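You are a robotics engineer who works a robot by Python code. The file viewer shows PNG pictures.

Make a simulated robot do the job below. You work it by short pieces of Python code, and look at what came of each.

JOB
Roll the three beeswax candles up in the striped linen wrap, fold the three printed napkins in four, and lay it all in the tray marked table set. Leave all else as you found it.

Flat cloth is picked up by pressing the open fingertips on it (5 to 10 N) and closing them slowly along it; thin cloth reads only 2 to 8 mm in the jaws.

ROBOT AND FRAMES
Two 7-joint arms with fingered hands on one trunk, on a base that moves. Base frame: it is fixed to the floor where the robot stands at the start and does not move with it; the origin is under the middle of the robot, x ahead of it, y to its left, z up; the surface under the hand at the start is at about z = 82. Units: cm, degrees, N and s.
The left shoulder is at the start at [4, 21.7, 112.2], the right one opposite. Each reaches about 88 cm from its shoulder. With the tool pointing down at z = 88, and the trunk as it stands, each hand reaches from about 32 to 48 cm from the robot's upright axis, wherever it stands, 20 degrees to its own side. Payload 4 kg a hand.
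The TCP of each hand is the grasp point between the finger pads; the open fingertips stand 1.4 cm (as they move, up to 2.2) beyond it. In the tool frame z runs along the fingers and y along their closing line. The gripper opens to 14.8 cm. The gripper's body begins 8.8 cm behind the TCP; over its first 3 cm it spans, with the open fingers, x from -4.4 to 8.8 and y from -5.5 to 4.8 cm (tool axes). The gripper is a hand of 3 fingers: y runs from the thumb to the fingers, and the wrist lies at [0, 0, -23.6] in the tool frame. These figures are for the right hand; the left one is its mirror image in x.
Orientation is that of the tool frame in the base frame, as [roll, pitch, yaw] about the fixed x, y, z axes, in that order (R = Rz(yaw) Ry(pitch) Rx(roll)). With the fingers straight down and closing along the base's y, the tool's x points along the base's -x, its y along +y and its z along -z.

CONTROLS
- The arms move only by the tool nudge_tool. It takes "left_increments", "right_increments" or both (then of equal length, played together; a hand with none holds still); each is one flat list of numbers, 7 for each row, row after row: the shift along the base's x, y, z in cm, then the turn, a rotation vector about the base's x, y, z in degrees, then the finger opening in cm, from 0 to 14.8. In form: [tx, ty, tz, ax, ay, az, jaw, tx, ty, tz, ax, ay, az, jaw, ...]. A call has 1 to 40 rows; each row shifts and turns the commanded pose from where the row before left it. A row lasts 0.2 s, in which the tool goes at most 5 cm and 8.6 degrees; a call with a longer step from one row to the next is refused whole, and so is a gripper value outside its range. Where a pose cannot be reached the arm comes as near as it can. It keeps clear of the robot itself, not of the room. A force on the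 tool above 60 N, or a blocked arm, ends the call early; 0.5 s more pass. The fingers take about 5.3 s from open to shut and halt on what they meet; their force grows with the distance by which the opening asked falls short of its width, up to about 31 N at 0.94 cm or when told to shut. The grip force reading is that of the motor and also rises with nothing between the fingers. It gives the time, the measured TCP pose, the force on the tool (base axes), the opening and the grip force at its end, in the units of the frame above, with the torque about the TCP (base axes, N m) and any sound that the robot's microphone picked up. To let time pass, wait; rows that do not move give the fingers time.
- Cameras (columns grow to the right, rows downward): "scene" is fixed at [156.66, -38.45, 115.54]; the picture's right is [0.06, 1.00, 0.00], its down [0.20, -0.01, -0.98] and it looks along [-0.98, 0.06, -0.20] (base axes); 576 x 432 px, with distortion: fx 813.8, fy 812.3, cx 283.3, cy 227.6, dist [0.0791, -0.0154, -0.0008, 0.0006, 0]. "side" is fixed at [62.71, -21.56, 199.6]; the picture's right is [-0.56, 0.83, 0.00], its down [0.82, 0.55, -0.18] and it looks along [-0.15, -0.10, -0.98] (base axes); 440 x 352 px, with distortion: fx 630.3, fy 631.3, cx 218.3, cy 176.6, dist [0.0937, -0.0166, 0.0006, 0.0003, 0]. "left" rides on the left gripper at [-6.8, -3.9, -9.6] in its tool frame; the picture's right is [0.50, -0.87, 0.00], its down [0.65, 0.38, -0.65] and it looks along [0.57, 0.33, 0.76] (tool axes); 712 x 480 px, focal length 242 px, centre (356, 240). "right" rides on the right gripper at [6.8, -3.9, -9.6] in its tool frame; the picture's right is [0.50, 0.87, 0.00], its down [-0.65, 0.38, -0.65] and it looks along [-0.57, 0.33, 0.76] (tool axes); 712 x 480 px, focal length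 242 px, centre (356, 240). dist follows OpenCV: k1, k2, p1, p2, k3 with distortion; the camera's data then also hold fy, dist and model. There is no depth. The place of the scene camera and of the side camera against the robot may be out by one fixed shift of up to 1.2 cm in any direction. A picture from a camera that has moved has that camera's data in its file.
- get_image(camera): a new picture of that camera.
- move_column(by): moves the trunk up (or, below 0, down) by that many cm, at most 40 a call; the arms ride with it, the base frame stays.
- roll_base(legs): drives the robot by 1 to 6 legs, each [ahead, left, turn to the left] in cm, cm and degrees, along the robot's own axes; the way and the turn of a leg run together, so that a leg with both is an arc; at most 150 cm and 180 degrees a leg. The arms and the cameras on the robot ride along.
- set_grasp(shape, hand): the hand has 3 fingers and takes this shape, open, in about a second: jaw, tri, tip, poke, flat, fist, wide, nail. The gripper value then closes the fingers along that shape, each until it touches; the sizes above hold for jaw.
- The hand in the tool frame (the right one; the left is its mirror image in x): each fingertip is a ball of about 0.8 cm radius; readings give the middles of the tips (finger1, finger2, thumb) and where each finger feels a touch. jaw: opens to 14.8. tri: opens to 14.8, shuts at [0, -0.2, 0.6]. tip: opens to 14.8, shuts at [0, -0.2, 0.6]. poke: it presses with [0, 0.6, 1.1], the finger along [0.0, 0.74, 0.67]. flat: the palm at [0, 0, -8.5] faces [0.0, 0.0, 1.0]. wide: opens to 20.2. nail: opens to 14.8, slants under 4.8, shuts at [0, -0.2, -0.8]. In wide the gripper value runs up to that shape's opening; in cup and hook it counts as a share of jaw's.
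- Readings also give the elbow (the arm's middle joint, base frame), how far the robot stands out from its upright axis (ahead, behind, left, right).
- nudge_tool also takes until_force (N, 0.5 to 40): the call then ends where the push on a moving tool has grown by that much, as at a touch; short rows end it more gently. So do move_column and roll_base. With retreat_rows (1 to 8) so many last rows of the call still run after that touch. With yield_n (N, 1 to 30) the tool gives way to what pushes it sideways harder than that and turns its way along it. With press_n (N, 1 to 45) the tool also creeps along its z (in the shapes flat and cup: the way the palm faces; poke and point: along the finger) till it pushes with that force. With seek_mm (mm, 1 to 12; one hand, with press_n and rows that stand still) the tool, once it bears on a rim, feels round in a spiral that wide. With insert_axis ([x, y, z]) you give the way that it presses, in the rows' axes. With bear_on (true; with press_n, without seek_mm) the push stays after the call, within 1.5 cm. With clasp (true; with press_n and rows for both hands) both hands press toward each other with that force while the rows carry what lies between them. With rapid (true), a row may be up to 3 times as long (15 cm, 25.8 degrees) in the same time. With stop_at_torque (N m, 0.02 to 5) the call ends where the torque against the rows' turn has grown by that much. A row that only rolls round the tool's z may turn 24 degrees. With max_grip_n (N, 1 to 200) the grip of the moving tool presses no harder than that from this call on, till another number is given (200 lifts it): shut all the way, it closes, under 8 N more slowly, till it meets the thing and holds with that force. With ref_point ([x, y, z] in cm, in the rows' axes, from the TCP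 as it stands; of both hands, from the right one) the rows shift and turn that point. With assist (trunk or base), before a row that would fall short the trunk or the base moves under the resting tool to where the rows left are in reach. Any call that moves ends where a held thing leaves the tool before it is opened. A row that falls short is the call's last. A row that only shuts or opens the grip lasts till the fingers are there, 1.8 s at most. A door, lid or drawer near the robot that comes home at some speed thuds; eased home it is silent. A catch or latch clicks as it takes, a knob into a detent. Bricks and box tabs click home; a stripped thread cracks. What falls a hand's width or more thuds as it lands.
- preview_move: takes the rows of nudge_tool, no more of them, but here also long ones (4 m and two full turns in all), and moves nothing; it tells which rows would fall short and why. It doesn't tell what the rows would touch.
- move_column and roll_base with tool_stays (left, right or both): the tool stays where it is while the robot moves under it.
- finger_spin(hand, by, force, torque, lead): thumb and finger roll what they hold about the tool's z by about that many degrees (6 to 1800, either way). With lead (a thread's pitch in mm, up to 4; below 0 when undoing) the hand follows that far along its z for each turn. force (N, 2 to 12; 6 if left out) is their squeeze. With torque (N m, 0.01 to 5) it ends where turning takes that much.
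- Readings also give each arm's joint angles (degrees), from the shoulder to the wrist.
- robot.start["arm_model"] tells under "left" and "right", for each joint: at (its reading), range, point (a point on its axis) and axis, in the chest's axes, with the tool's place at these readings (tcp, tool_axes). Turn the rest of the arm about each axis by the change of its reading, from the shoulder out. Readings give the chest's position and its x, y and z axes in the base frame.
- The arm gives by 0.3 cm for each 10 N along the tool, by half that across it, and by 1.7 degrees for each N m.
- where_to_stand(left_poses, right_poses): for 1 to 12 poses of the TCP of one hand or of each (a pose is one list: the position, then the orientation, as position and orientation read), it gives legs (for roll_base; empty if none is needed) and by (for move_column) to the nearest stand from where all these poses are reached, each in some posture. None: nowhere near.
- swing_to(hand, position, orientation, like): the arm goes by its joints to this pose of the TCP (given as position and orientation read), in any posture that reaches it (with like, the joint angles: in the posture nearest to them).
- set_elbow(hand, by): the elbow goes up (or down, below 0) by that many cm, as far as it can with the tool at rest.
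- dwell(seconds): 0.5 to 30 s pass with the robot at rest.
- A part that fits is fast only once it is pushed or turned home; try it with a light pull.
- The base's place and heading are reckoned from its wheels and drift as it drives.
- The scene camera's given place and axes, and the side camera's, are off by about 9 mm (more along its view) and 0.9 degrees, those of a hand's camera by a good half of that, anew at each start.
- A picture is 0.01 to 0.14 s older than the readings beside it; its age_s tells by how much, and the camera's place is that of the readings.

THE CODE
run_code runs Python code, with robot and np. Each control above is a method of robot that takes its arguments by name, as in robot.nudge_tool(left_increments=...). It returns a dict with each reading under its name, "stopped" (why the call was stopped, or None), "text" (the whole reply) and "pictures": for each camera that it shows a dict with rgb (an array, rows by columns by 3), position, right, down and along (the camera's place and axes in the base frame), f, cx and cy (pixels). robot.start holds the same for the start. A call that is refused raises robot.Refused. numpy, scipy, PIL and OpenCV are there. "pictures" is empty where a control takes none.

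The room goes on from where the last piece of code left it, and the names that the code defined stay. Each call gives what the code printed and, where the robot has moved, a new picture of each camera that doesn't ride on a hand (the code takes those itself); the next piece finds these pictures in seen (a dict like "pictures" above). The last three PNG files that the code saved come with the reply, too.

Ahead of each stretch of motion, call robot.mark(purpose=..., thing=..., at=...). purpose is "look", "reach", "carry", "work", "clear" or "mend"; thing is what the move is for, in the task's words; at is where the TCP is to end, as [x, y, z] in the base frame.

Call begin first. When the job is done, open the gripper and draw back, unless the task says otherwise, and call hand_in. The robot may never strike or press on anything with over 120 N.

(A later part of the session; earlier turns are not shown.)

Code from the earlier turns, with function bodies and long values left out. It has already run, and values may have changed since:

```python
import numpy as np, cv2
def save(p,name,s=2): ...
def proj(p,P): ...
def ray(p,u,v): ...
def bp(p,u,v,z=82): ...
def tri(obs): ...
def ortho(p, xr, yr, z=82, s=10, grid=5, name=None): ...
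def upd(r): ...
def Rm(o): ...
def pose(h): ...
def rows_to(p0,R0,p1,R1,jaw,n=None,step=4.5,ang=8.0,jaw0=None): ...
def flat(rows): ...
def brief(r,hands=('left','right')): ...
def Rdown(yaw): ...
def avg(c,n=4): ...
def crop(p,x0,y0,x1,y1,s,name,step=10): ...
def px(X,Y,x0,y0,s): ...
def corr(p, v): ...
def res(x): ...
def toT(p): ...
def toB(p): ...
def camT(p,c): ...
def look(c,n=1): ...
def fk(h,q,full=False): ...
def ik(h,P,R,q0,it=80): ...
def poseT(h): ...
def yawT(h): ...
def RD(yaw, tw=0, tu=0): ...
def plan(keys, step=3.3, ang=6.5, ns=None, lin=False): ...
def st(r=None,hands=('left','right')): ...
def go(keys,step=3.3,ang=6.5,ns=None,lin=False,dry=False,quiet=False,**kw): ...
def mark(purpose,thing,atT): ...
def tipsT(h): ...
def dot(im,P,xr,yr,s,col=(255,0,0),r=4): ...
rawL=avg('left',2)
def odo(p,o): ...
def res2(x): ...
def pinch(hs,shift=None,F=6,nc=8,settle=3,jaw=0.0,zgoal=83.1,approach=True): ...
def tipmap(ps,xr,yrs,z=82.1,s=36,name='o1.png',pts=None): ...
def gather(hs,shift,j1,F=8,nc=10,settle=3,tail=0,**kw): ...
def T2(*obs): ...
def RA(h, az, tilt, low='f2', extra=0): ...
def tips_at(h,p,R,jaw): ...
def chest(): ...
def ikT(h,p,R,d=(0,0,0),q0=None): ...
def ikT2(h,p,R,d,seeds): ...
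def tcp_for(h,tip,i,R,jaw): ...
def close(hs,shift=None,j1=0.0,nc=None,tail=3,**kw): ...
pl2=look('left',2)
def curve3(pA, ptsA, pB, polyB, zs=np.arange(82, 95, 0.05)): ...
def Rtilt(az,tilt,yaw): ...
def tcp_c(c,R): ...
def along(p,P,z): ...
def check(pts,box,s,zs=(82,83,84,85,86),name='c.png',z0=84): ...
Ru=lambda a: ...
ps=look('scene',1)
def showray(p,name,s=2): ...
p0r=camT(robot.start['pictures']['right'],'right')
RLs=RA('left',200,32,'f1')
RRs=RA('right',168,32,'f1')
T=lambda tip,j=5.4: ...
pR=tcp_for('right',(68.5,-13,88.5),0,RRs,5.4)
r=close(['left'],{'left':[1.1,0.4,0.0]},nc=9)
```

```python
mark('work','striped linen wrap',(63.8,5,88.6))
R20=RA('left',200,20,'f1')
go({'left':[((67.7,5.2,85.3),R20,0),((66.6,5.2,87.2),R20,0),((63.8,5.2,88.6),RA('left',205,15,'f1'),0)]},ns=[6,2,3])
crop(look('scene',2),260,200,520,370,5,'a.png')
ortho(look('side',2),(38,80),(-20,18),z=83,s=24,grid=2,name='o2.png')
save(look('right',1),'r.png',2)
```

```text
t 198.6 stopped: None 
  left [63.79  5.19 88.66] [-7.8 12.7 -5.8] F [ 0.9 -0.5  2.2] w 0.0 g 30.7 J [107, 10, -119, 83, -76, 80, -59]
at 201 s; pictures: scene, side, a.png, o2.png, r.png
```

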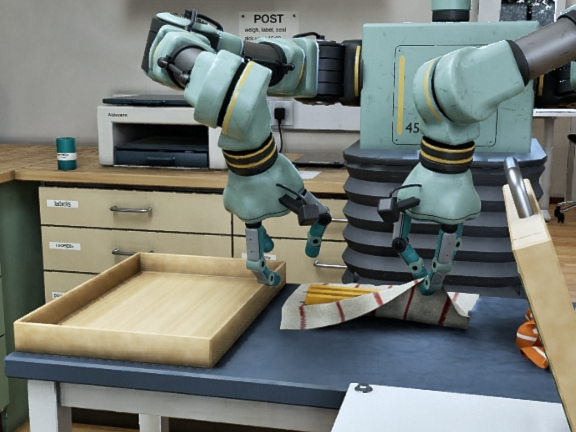

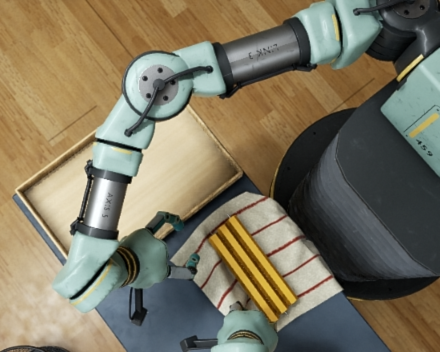

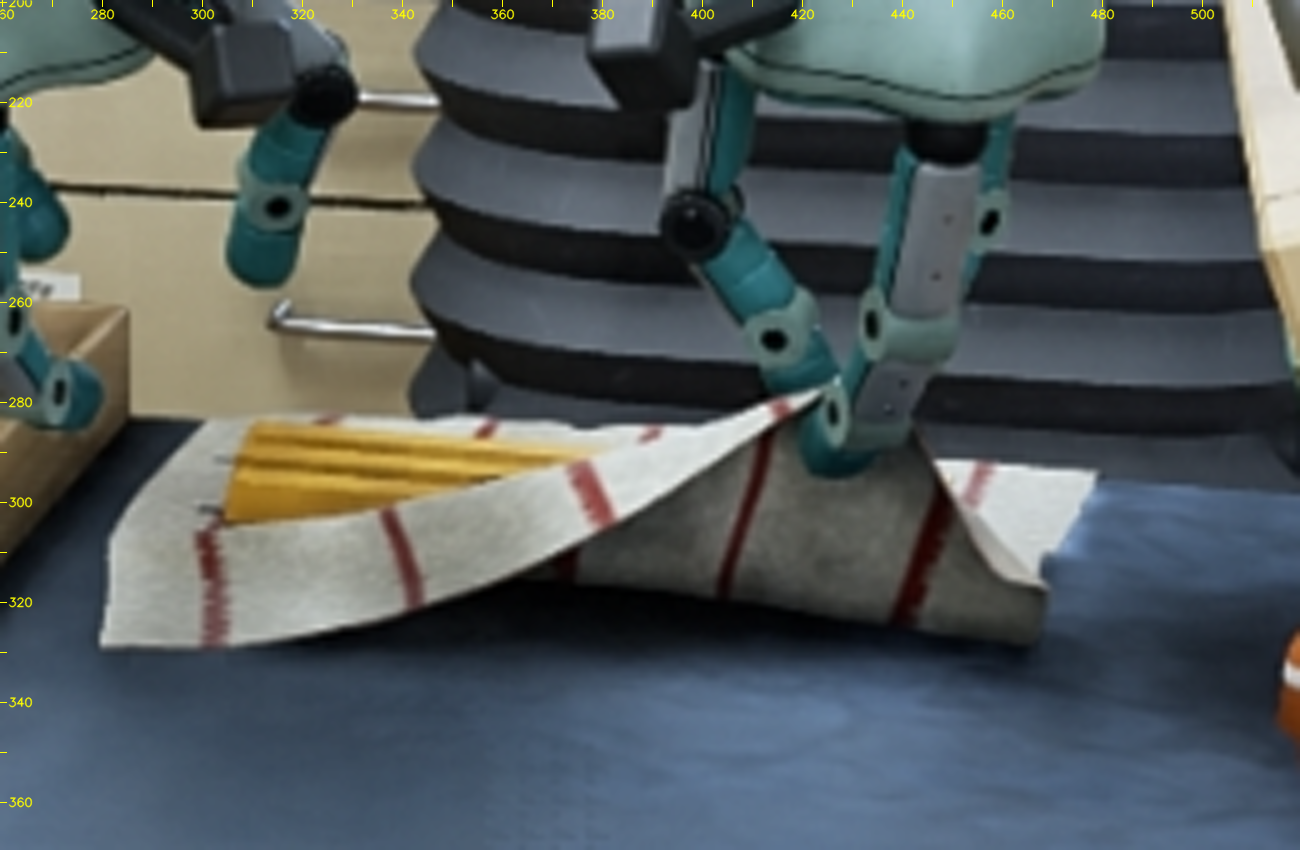

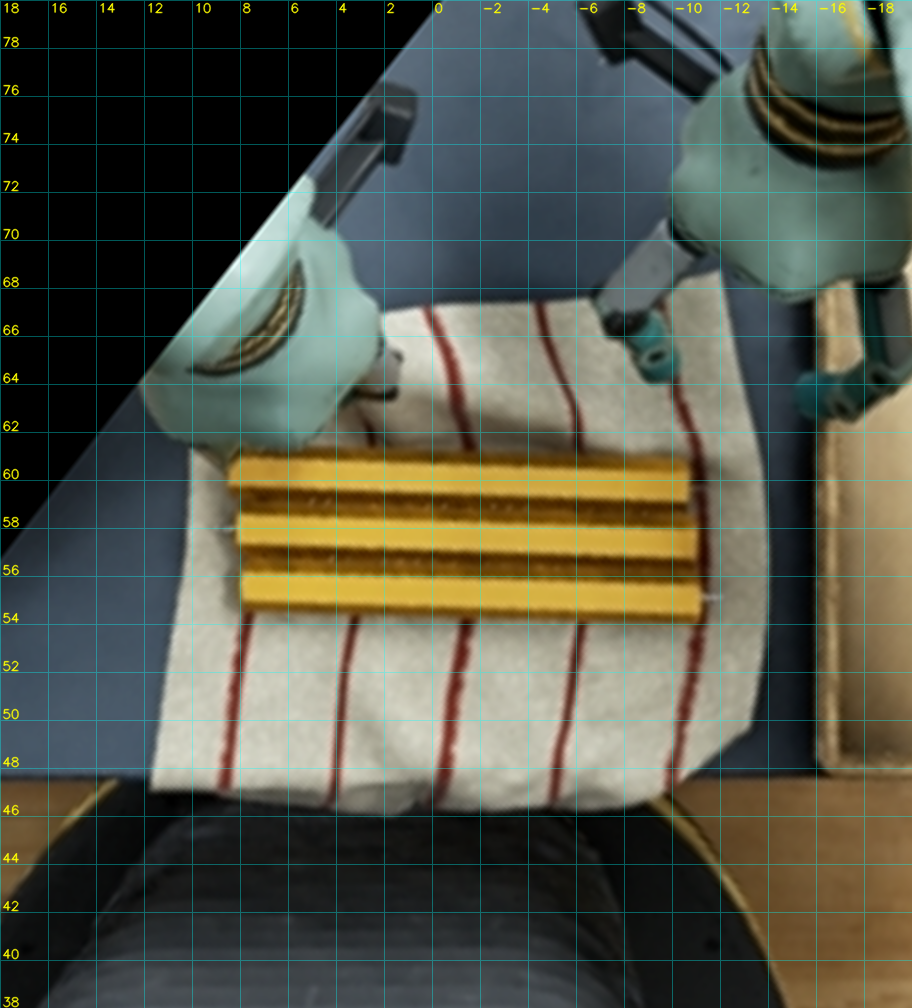

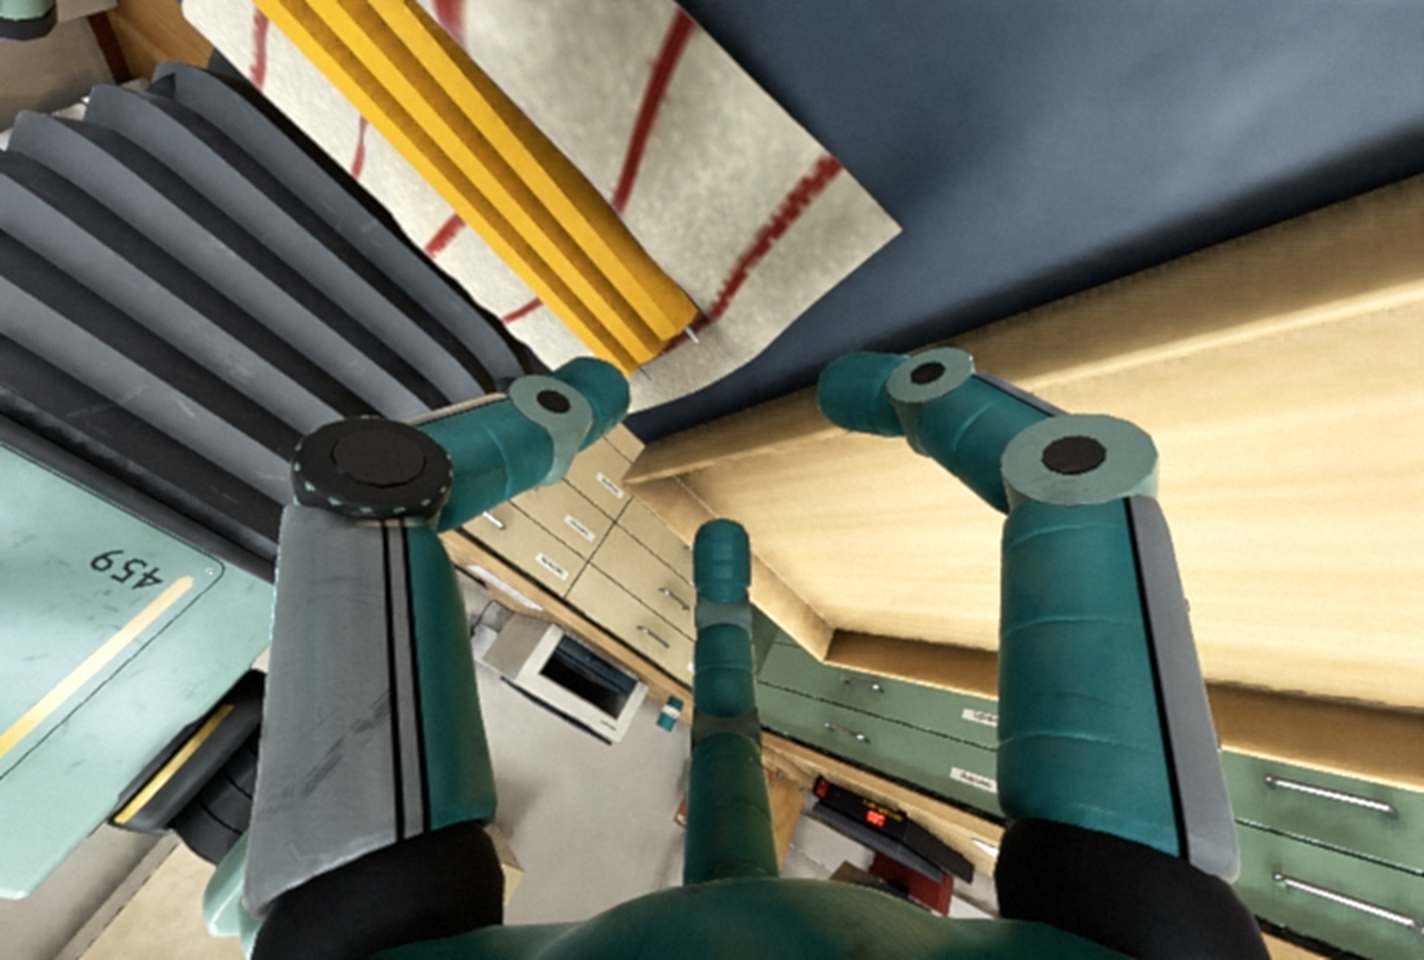

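```python
mark('work','striped linen wrap',(57.8,5.6,88.2))
RRs=RA('right',160,32,'f1')
go({'left':[((61,5.4,89.2),Rtilt(240,14,-3),0),((57.8,5.7,88.2),Rtilt(285,20,0),0)],
    'right':[(tcp_for('right',(69,-11,87.5),0,RRs,5.4),RRs,5.4),(tcp_for('right',(69.5,-9,86),0,RRs,5.4),RRs,5.4)]},ns=[3,4])
crop(look('scene',2),260,200,520,370,5,'a.png')
ortho(look('side',2),(38,80),(-20,18),z=84,s=24,grid=2,name='o2.png')
save(look('right',1),'r.png',2)
```

```text
t 203.0 stopped: None 
  left [57.82  5.77 88.24] [-19.3  -5.1   1.1] F [ 0.7 -0.6  0.5] w 0.0 g 30.6 J [112, 22, -122, 121, -104, 48, -6]
  right [66.97 -8.05 88.34] [ -17.3  -27.5 -165.4] F [0.6 0.1 0.8] w 5.44 g 0.1 J [93, 21, -104, 60, -95, 120, -104]
at 203 s; pictures: scene, side, a.png, o2.png, r.png
```

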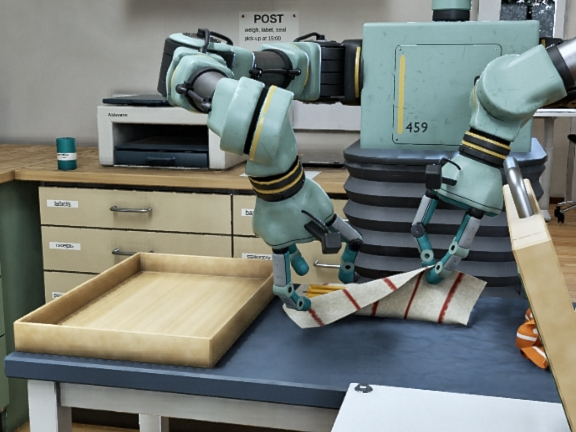

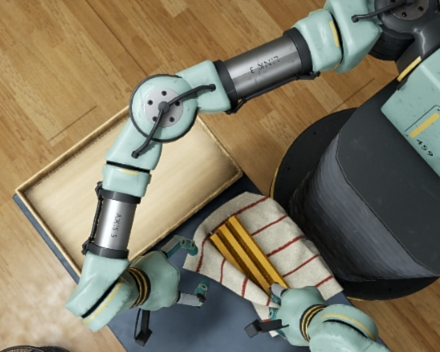

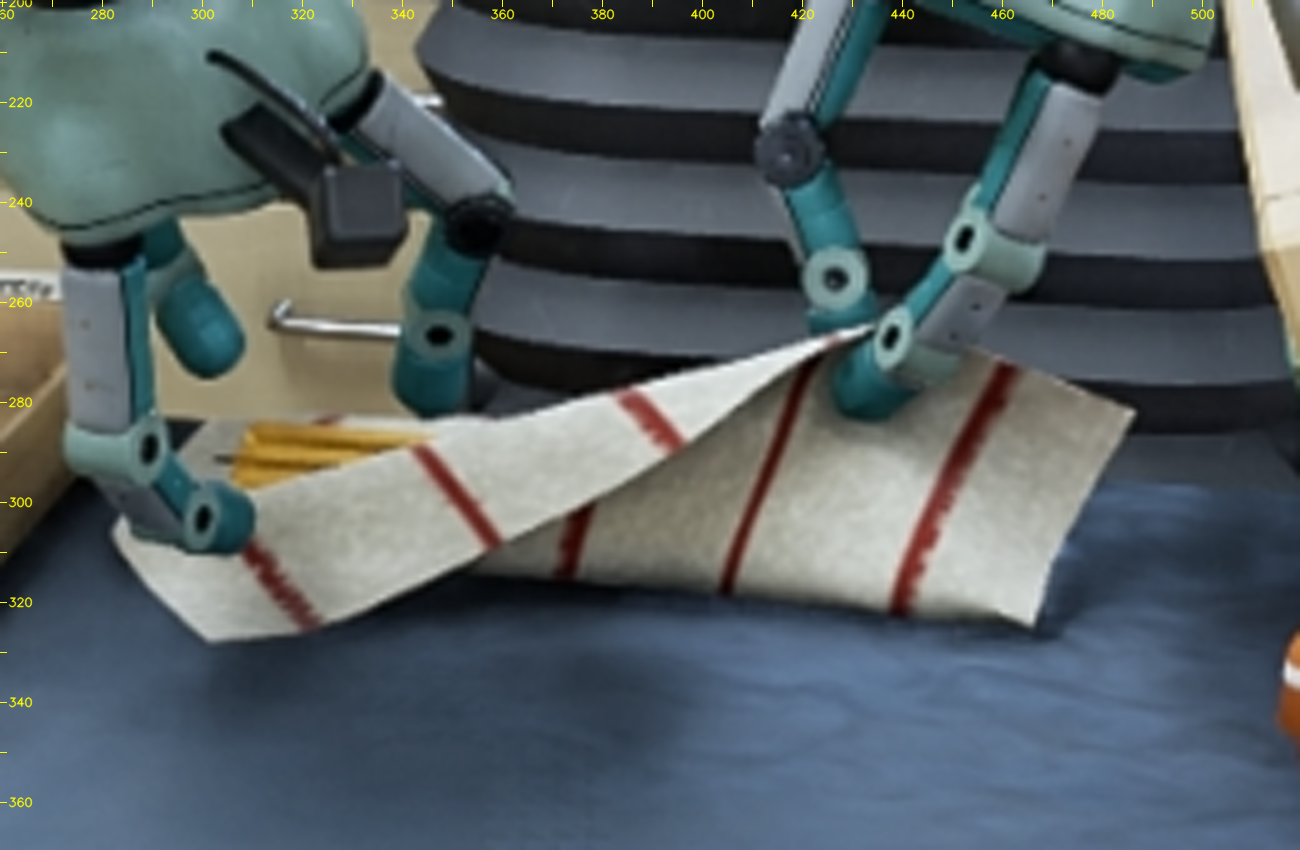

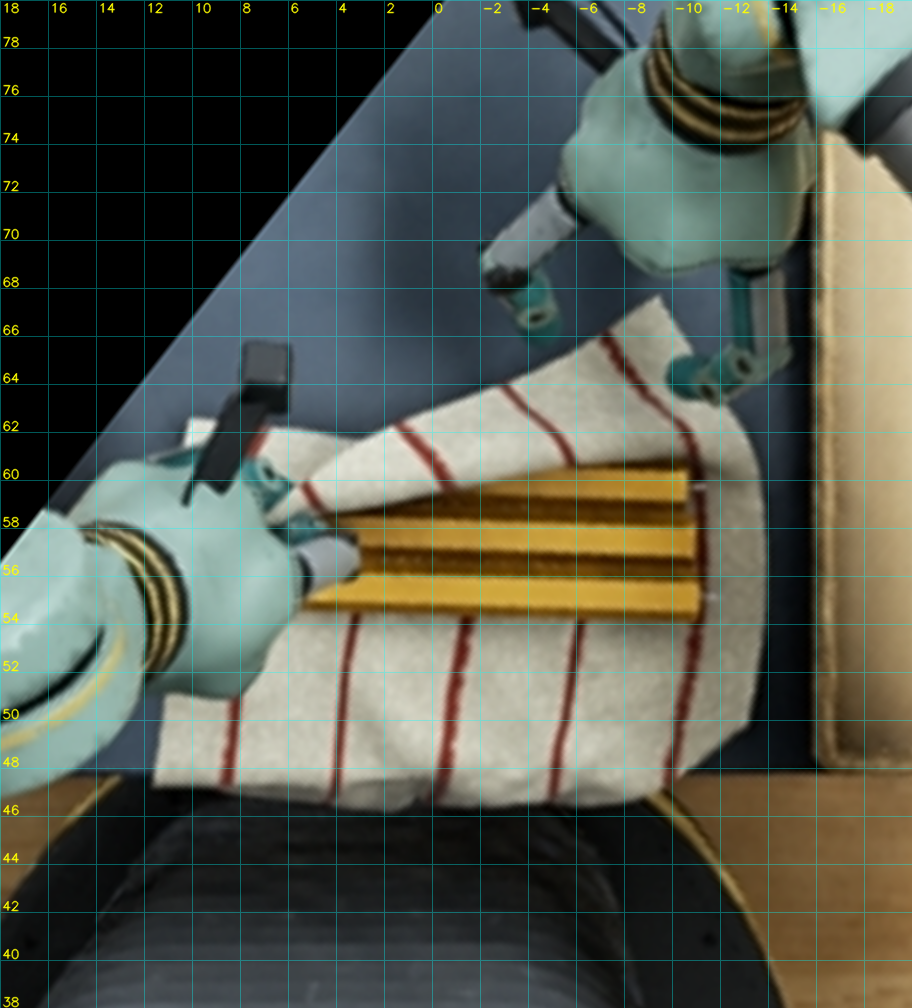

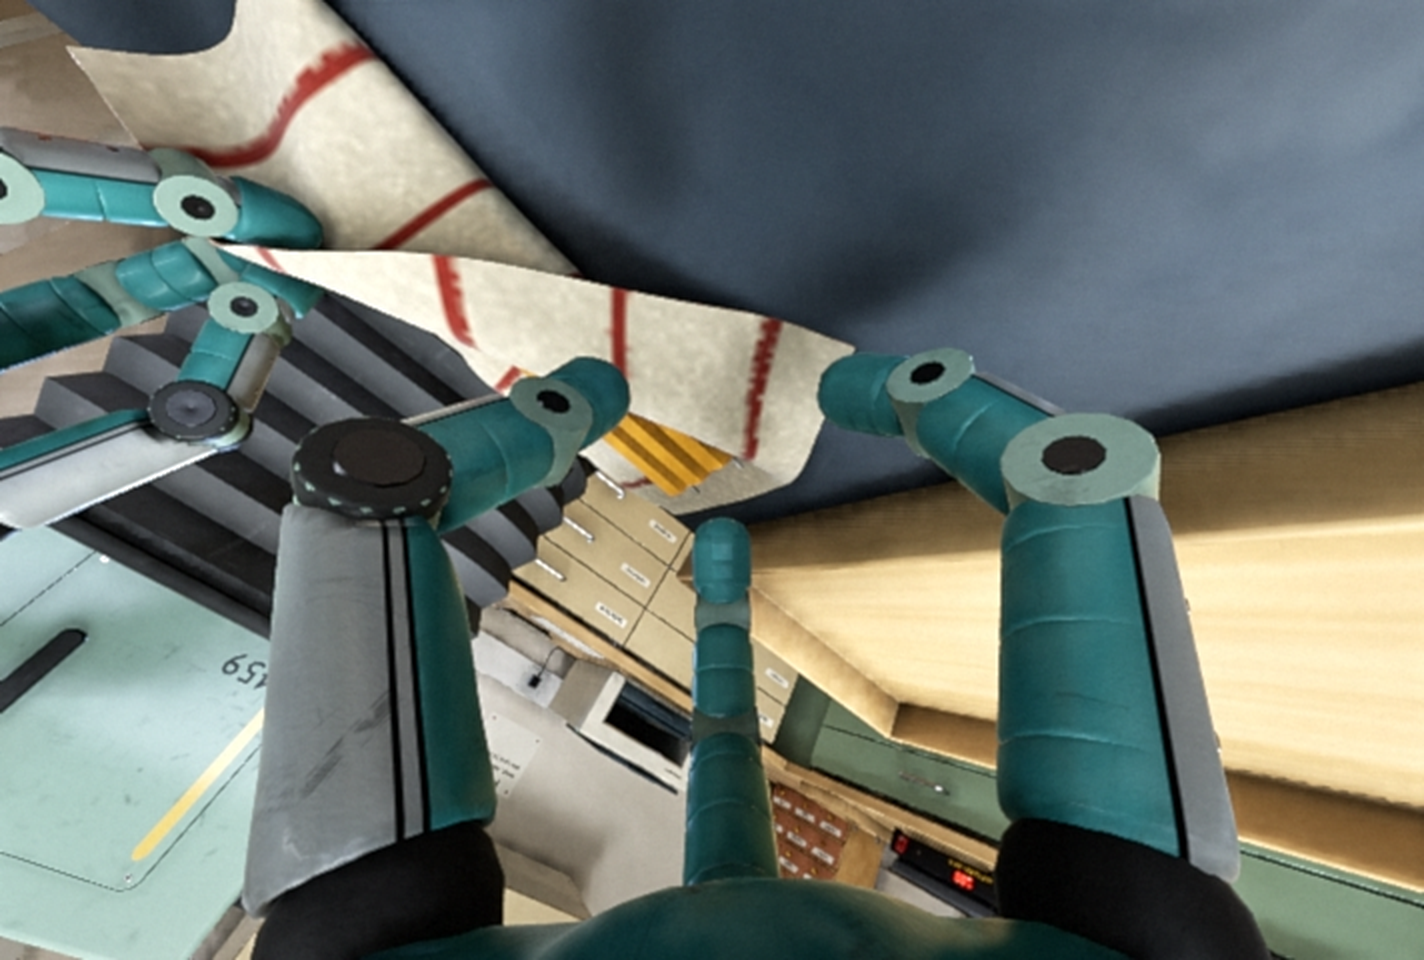

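```python
def caps(h,p,R,jaw):
    r=jaw/2+0.8; sx=1 if h=='right' else -1; out=[]
    rk=5.6+0.16*jaw if jaw<6 else 6.56+0.1*(jaw-6)
    for d in ([sx*.866,.5],[-sx*.866,.5],[0,-1]):
        P=lambda rr,z:np.array([d[0]*rr,d[1]*rr,z])
        tip=P(r,0.6); kn=P(rk,-4.2); mid=P(r+0.42*(rk-r),-1.2); bs=P(4.6,-9)
        for a,b,rad in((tip,mid,0.85),(mid,kn,1.1),(kn,bs,1.15)):
            for t in np.linspace(0,1,4): out.append(np.r_[a+(b-a)*t,rad])
    for z,rad in((-12.0,4.9),(-15,4.2),(-19,4),(-23.6,6.3)): out.append([0,0,z,rad])
    out.append([sx*7.9,-4.5,-10.6,1.9]); out.append([sx*5.8,-3.3,-12,1.2])
    out=np.array(out); out[:,:3]=R.apply(out[:,:3])+np.array(p); return out
def gap(L,Rr):
    a=caps('left',*L); b=caps('right',*Rr)
    D=np.linalg.norm(a[:,None,:3]-b[None,:,:3],axis=2)-a[:,None,3]-b[None,:,3]
    i,j=np.unravel_index(D.argmin(),D.shape); return round(D.min(),2),a[i,:3].round(1).tolist()
def lowest(h,p,R,jaw):
    a=caps(h,p,R,jaw); z=a[:,2]-a[:,3]; return round(z.min(),2),int(z.argmin())
RRs=RA('right',170,39,'f1'); T=lambda tip,j=5.8:tcp_for('right',tip,0,RRs,j)
tips=[(66.6,-3.6,84.3),(65.3,-3.0,83.02),(63.0,-3.0,83.02),(63.3,-5.3,83.2),(64.2,-7.8,83.5)]
L=(*poseT('left'),0)
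for t in tips: print(gap(L,(T(t),RRs,5.8)),lowest('right',T(t),RRs,5.8))
mark('reach','striped linen wrap',T(tips[-1]))
go({'right':[(T(t),RRs,5.8) for t in tips]},ns=[4,2,3,2,2])
crop(look('scene',2),260,200,520,370,5,'a.png')
ortho(look('side',2),(38,80),(-20,18),z=84,s=24,grid=2,name='o2.png')
save(look('right',1),'r.png',2)
```

```text
(np.float64(4.33), [57.7, 3.5, 90.3]) (np.float64(83.45), 0)
(np.float64(3.25), [57.7, 3.5, 90.3]) (np.float64(82.17), 0)
(np.float64(1.2), [57.7, 3.5, 90.3]) (np.float64(82.17), 0)
(np.float64(2.63), [57.6, 3.0, 91.5]) (np.float64(82.35), 0)
(np.float64(4.66), [57.5, 2.4, 92.8]) (np.float64(82.65), 0)
t 206.4 stopped: None 
  right [61.79 -7.37 86.34] [ -22.1  -32.7 -153.7] F [0.7 0.3 0.6] w 5.82 g 0.0 J [90, 21, -106, 68, -94, 121, -108]
at 206 s; pictures: scene, side, a.png, o2.png, r.png
```

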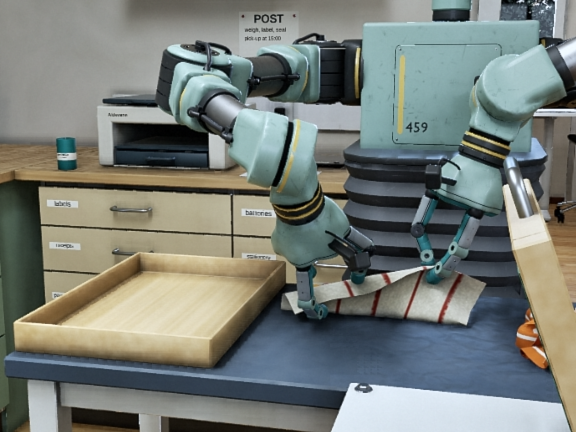

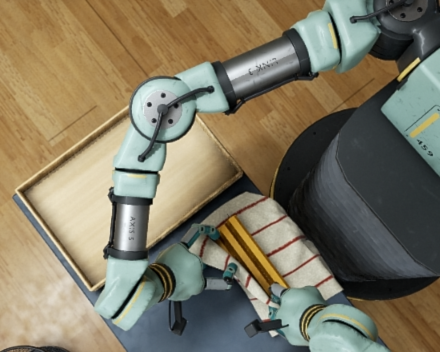

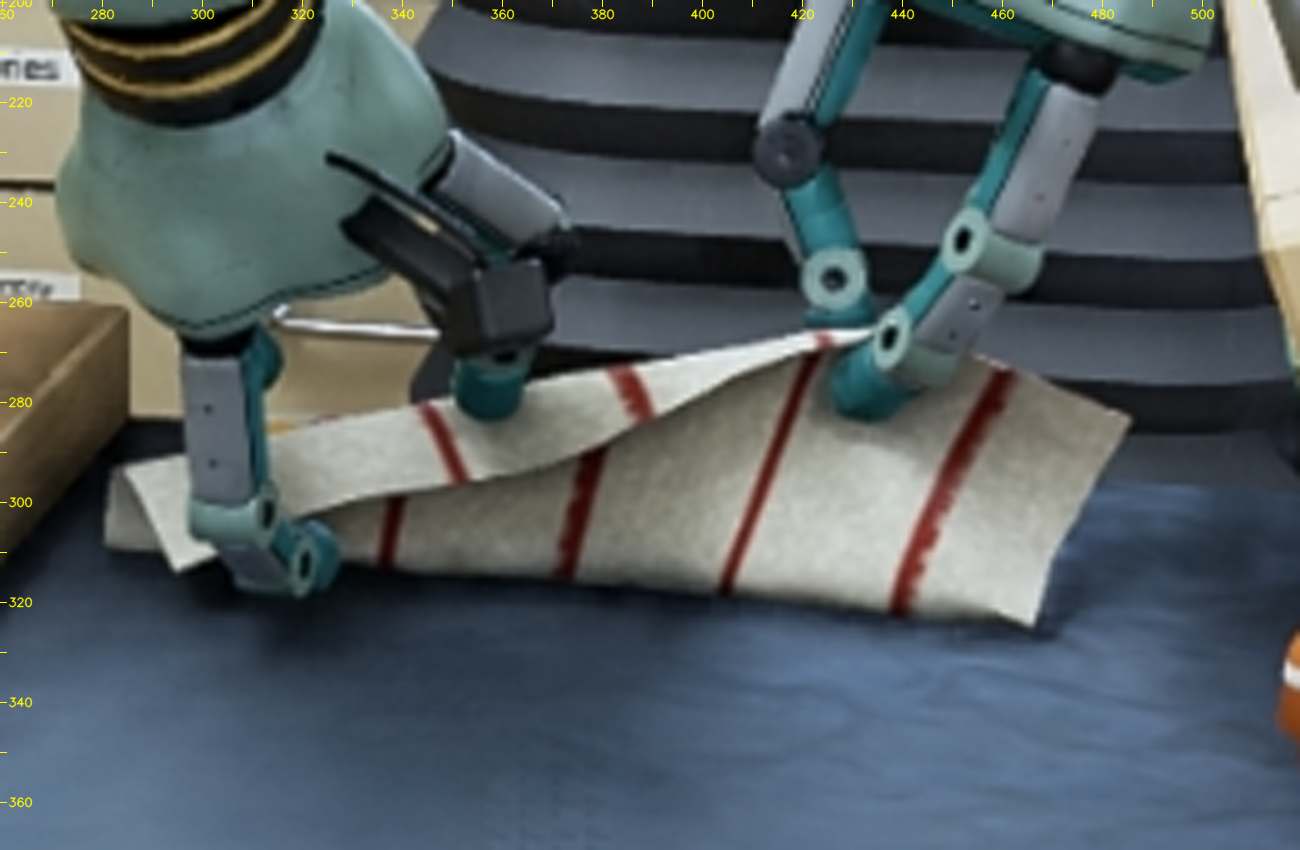

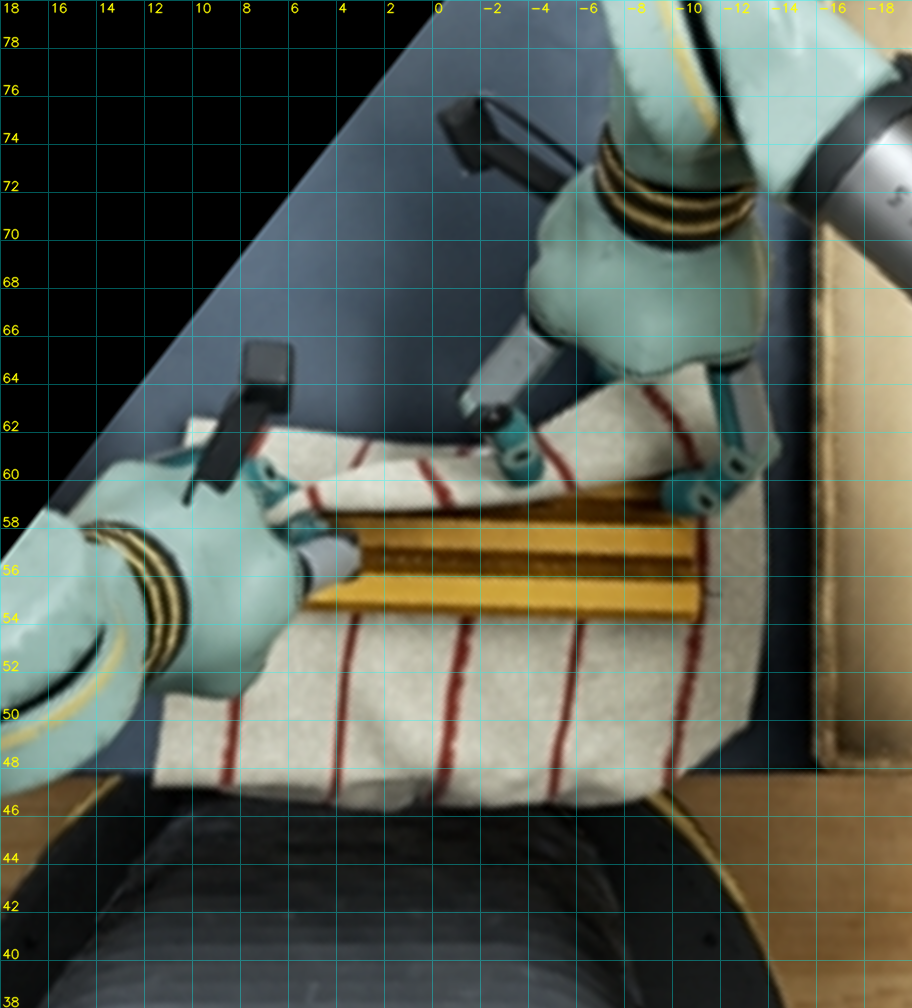

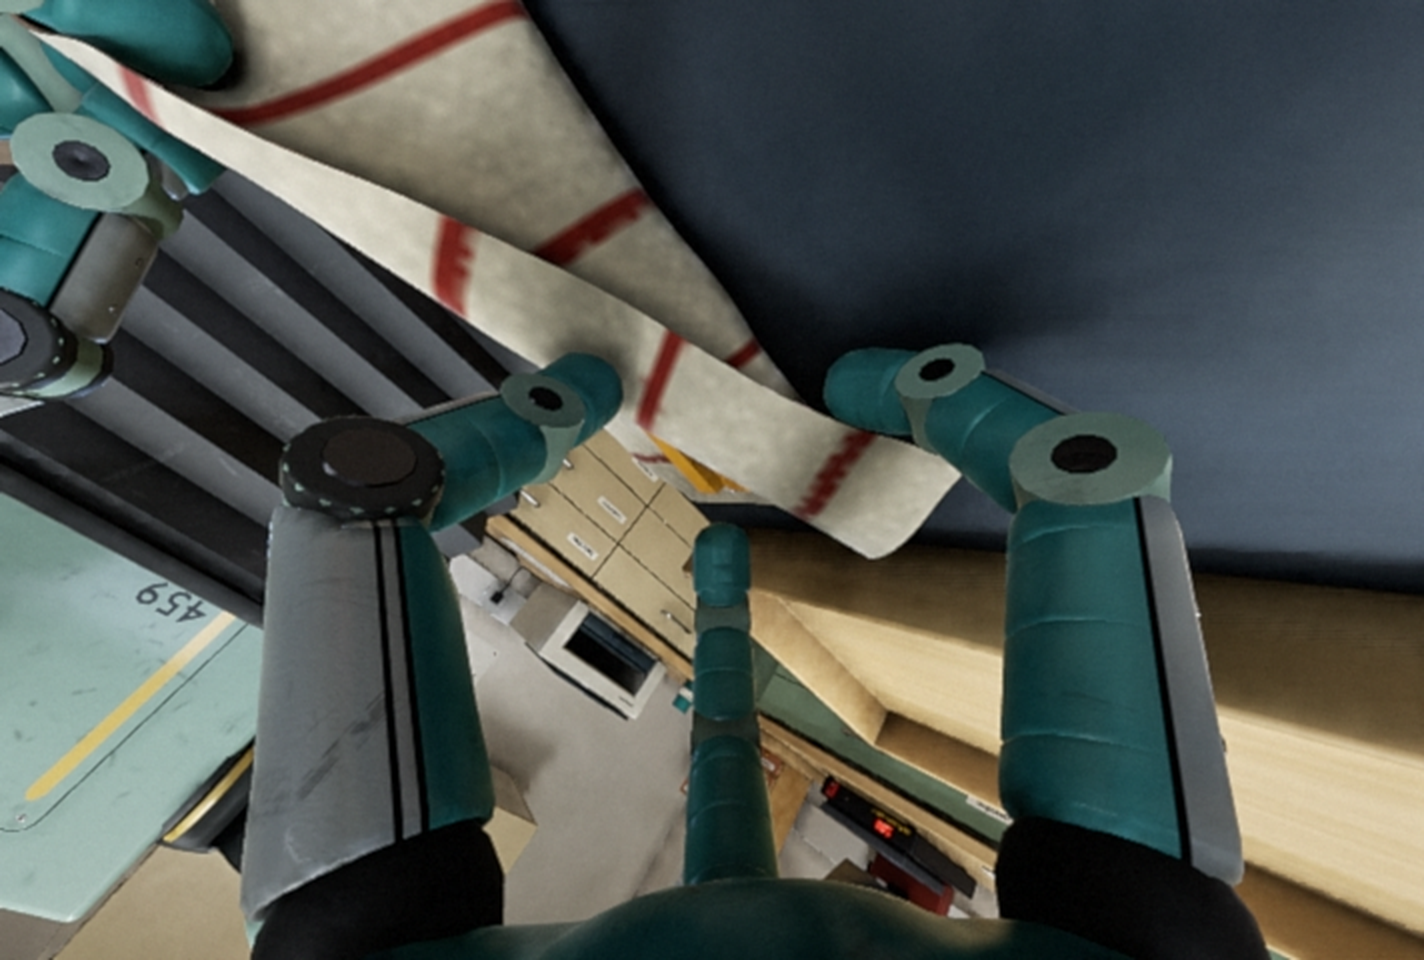

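```python
go({'right':[(T((63.0,-9.0,83.45)),RRs,5.8)]},ns=[2],quiet=True)
r=close(['right'],{'right':[0.9,-0.2,0.3]},nc=10)
crop(look('scene',2),260,200,520,370,5,'a.png')
save(look('right',1),'r.png',2)
```

```text
t 211.6 stopped: None 
  right [61.45 -8.82 86.58] [ -22.3  -33.3 -153.1] F [0.8 0.2 1.1] w 1.1 g 30.9 J [91, 23, -107, 69, -94, 122, -109]
right [[0.5, 0.38, 0.23], [-0.77, -0.13, 0.19], [0.01, -0.81, 0.26]] None [61.2  -8.66 86.51]
at 214 s; pictures: scene, side, a.png, r.png
```

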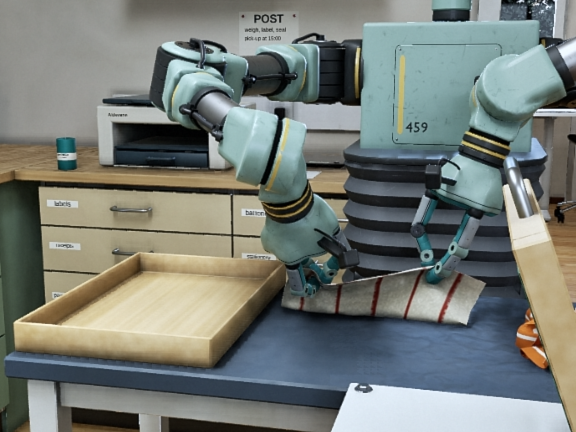

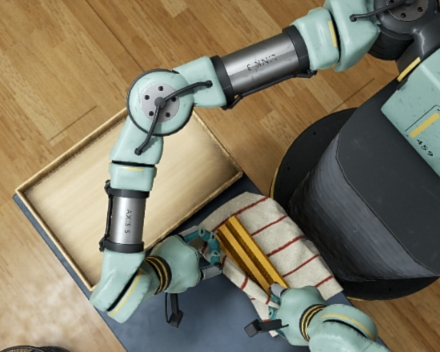

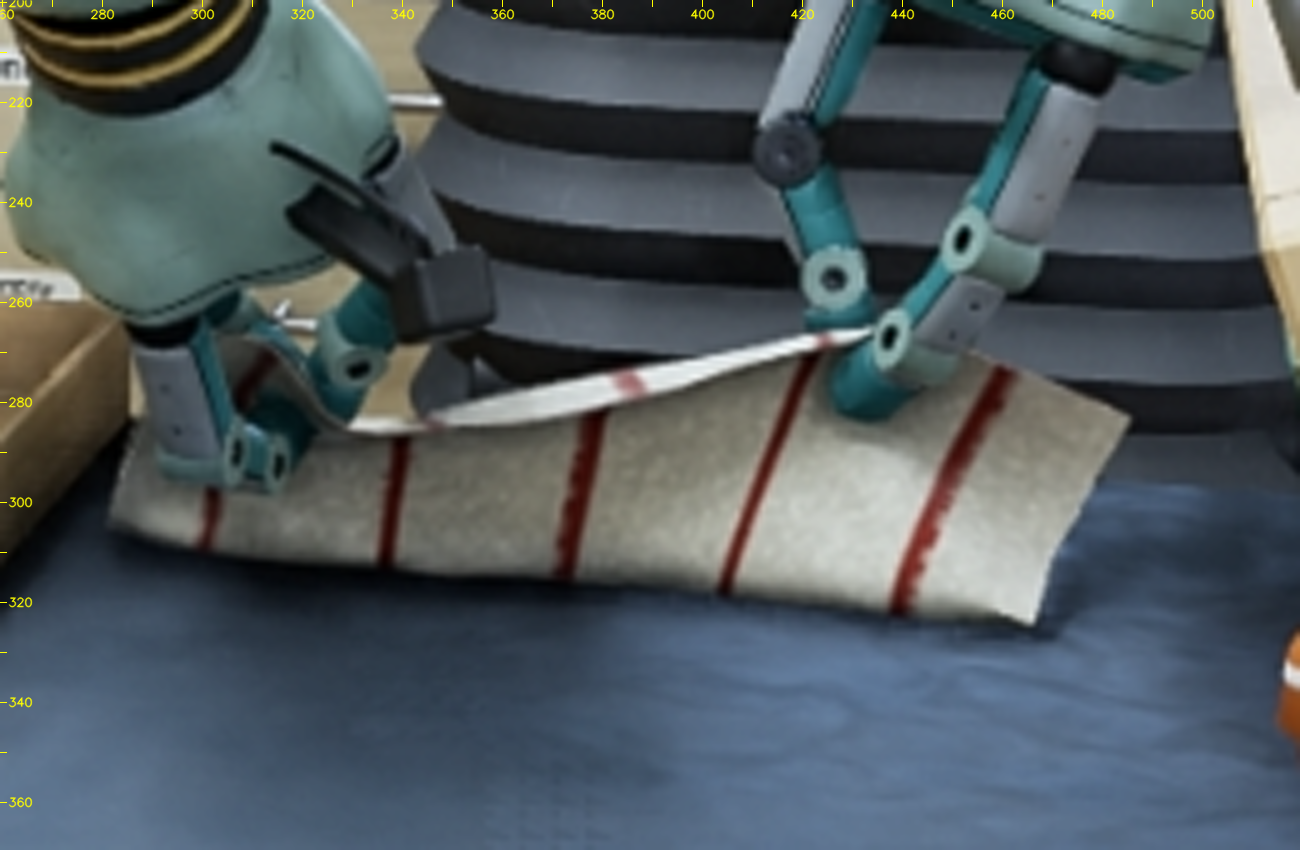

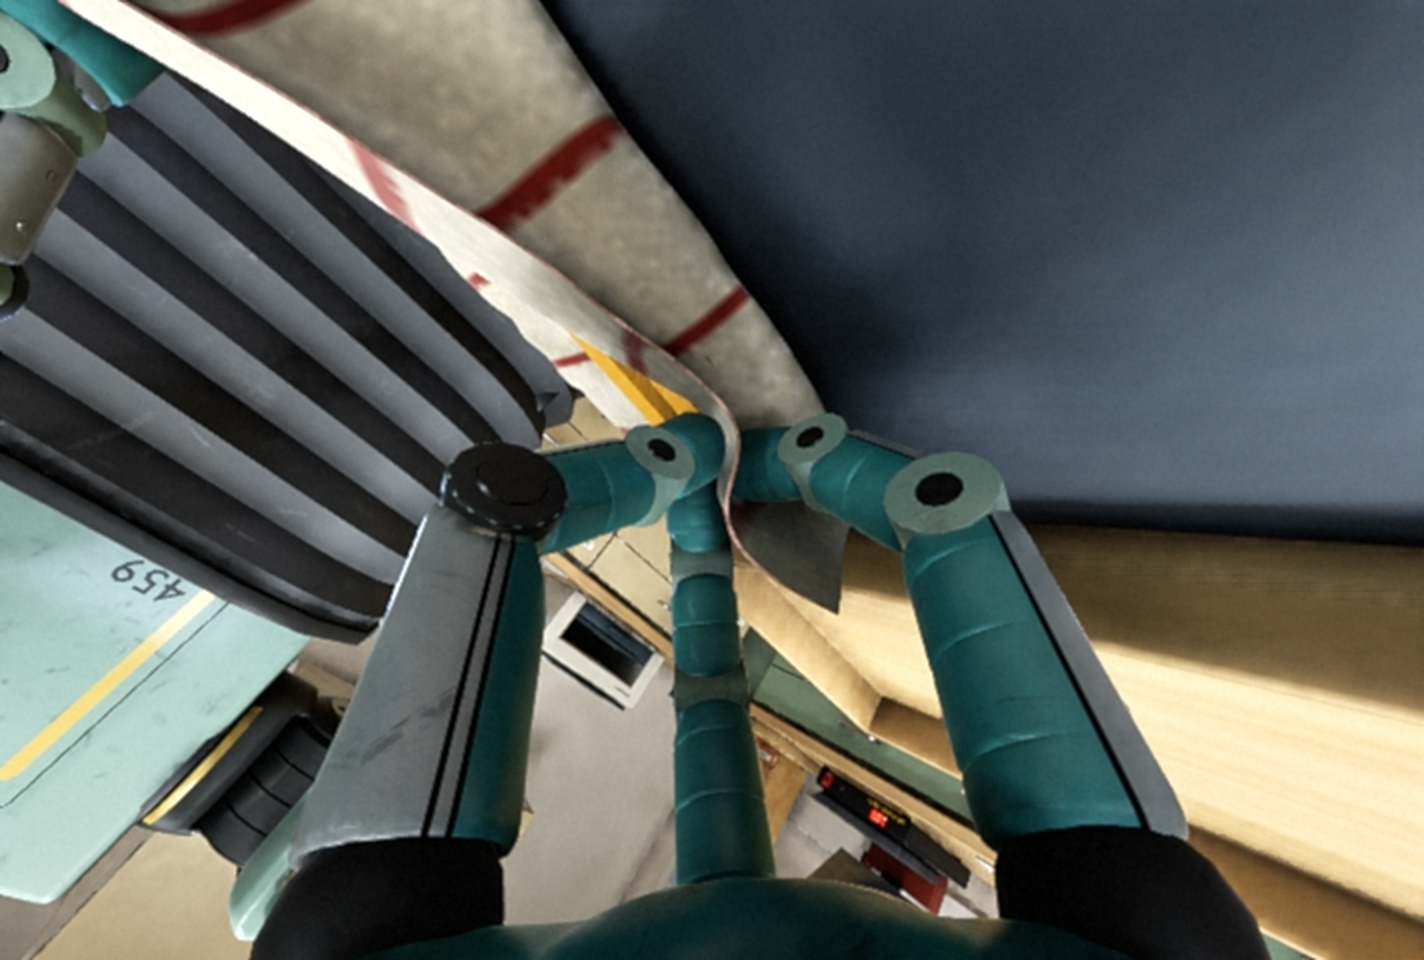

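```python
mark('work','striped linen wrap',(56.5,-9.5,86.7))
RLf=Rtilt(335,28,-12); RRf=Rtilt(20,28,202)
ks={'left':[((57.8,6.0,88.1),Rtilt(295,20,-2),0),((57.0,6.2,87.6),Rtilt(320,24,-7),0),((55.9,6.3,86.6),RLf,0)],
    'right':[((59.8,-9.3,87.7),Rtilt(160,16,201),0),((58,-9.5,87.5),Rtilt(40,10,202),0),((56.6,-9.5,86.6),RRf,0)]}
for a,b in zip(ks['left'],ks['right']): print(gap(a,b))
go(ks,step=1.2,ang=6)
crop(look('scene',2),260,200,520,370,5,'a.png')
ortho(look('side',2),(38,80),(-20,18),z=84,s=24,grid=2,name='o2.png')
save(look('right',1),'r.png',2)
```

```text
(np.float64(4.61), [56.9, 2.0, 93.8])
(np.float64(4.22), [60.4, 4.0, 101.0])
(np.float64(3.41), [57.3, 2.8, 100.0])
t 217.9 stopped: None 
  left [55.87  6.13 86.6 ] [ -6.8 -27.4 -10.5] F [ 0.5 -4.6 -1. ] w 0.0 g 31.1 J [115, 10, -128, 137, -149, 68, 21]
  right [56.61 -9.35 86.72] [   0.5   28.4 -157.9] F [ 1.8  3.9 -0.4] w 0.98 g 31.2 J [89, 46, -101, 144, -157, 95, -37]
at 218 s; pictures: scene, side, a.png, o2.png, r.png
```

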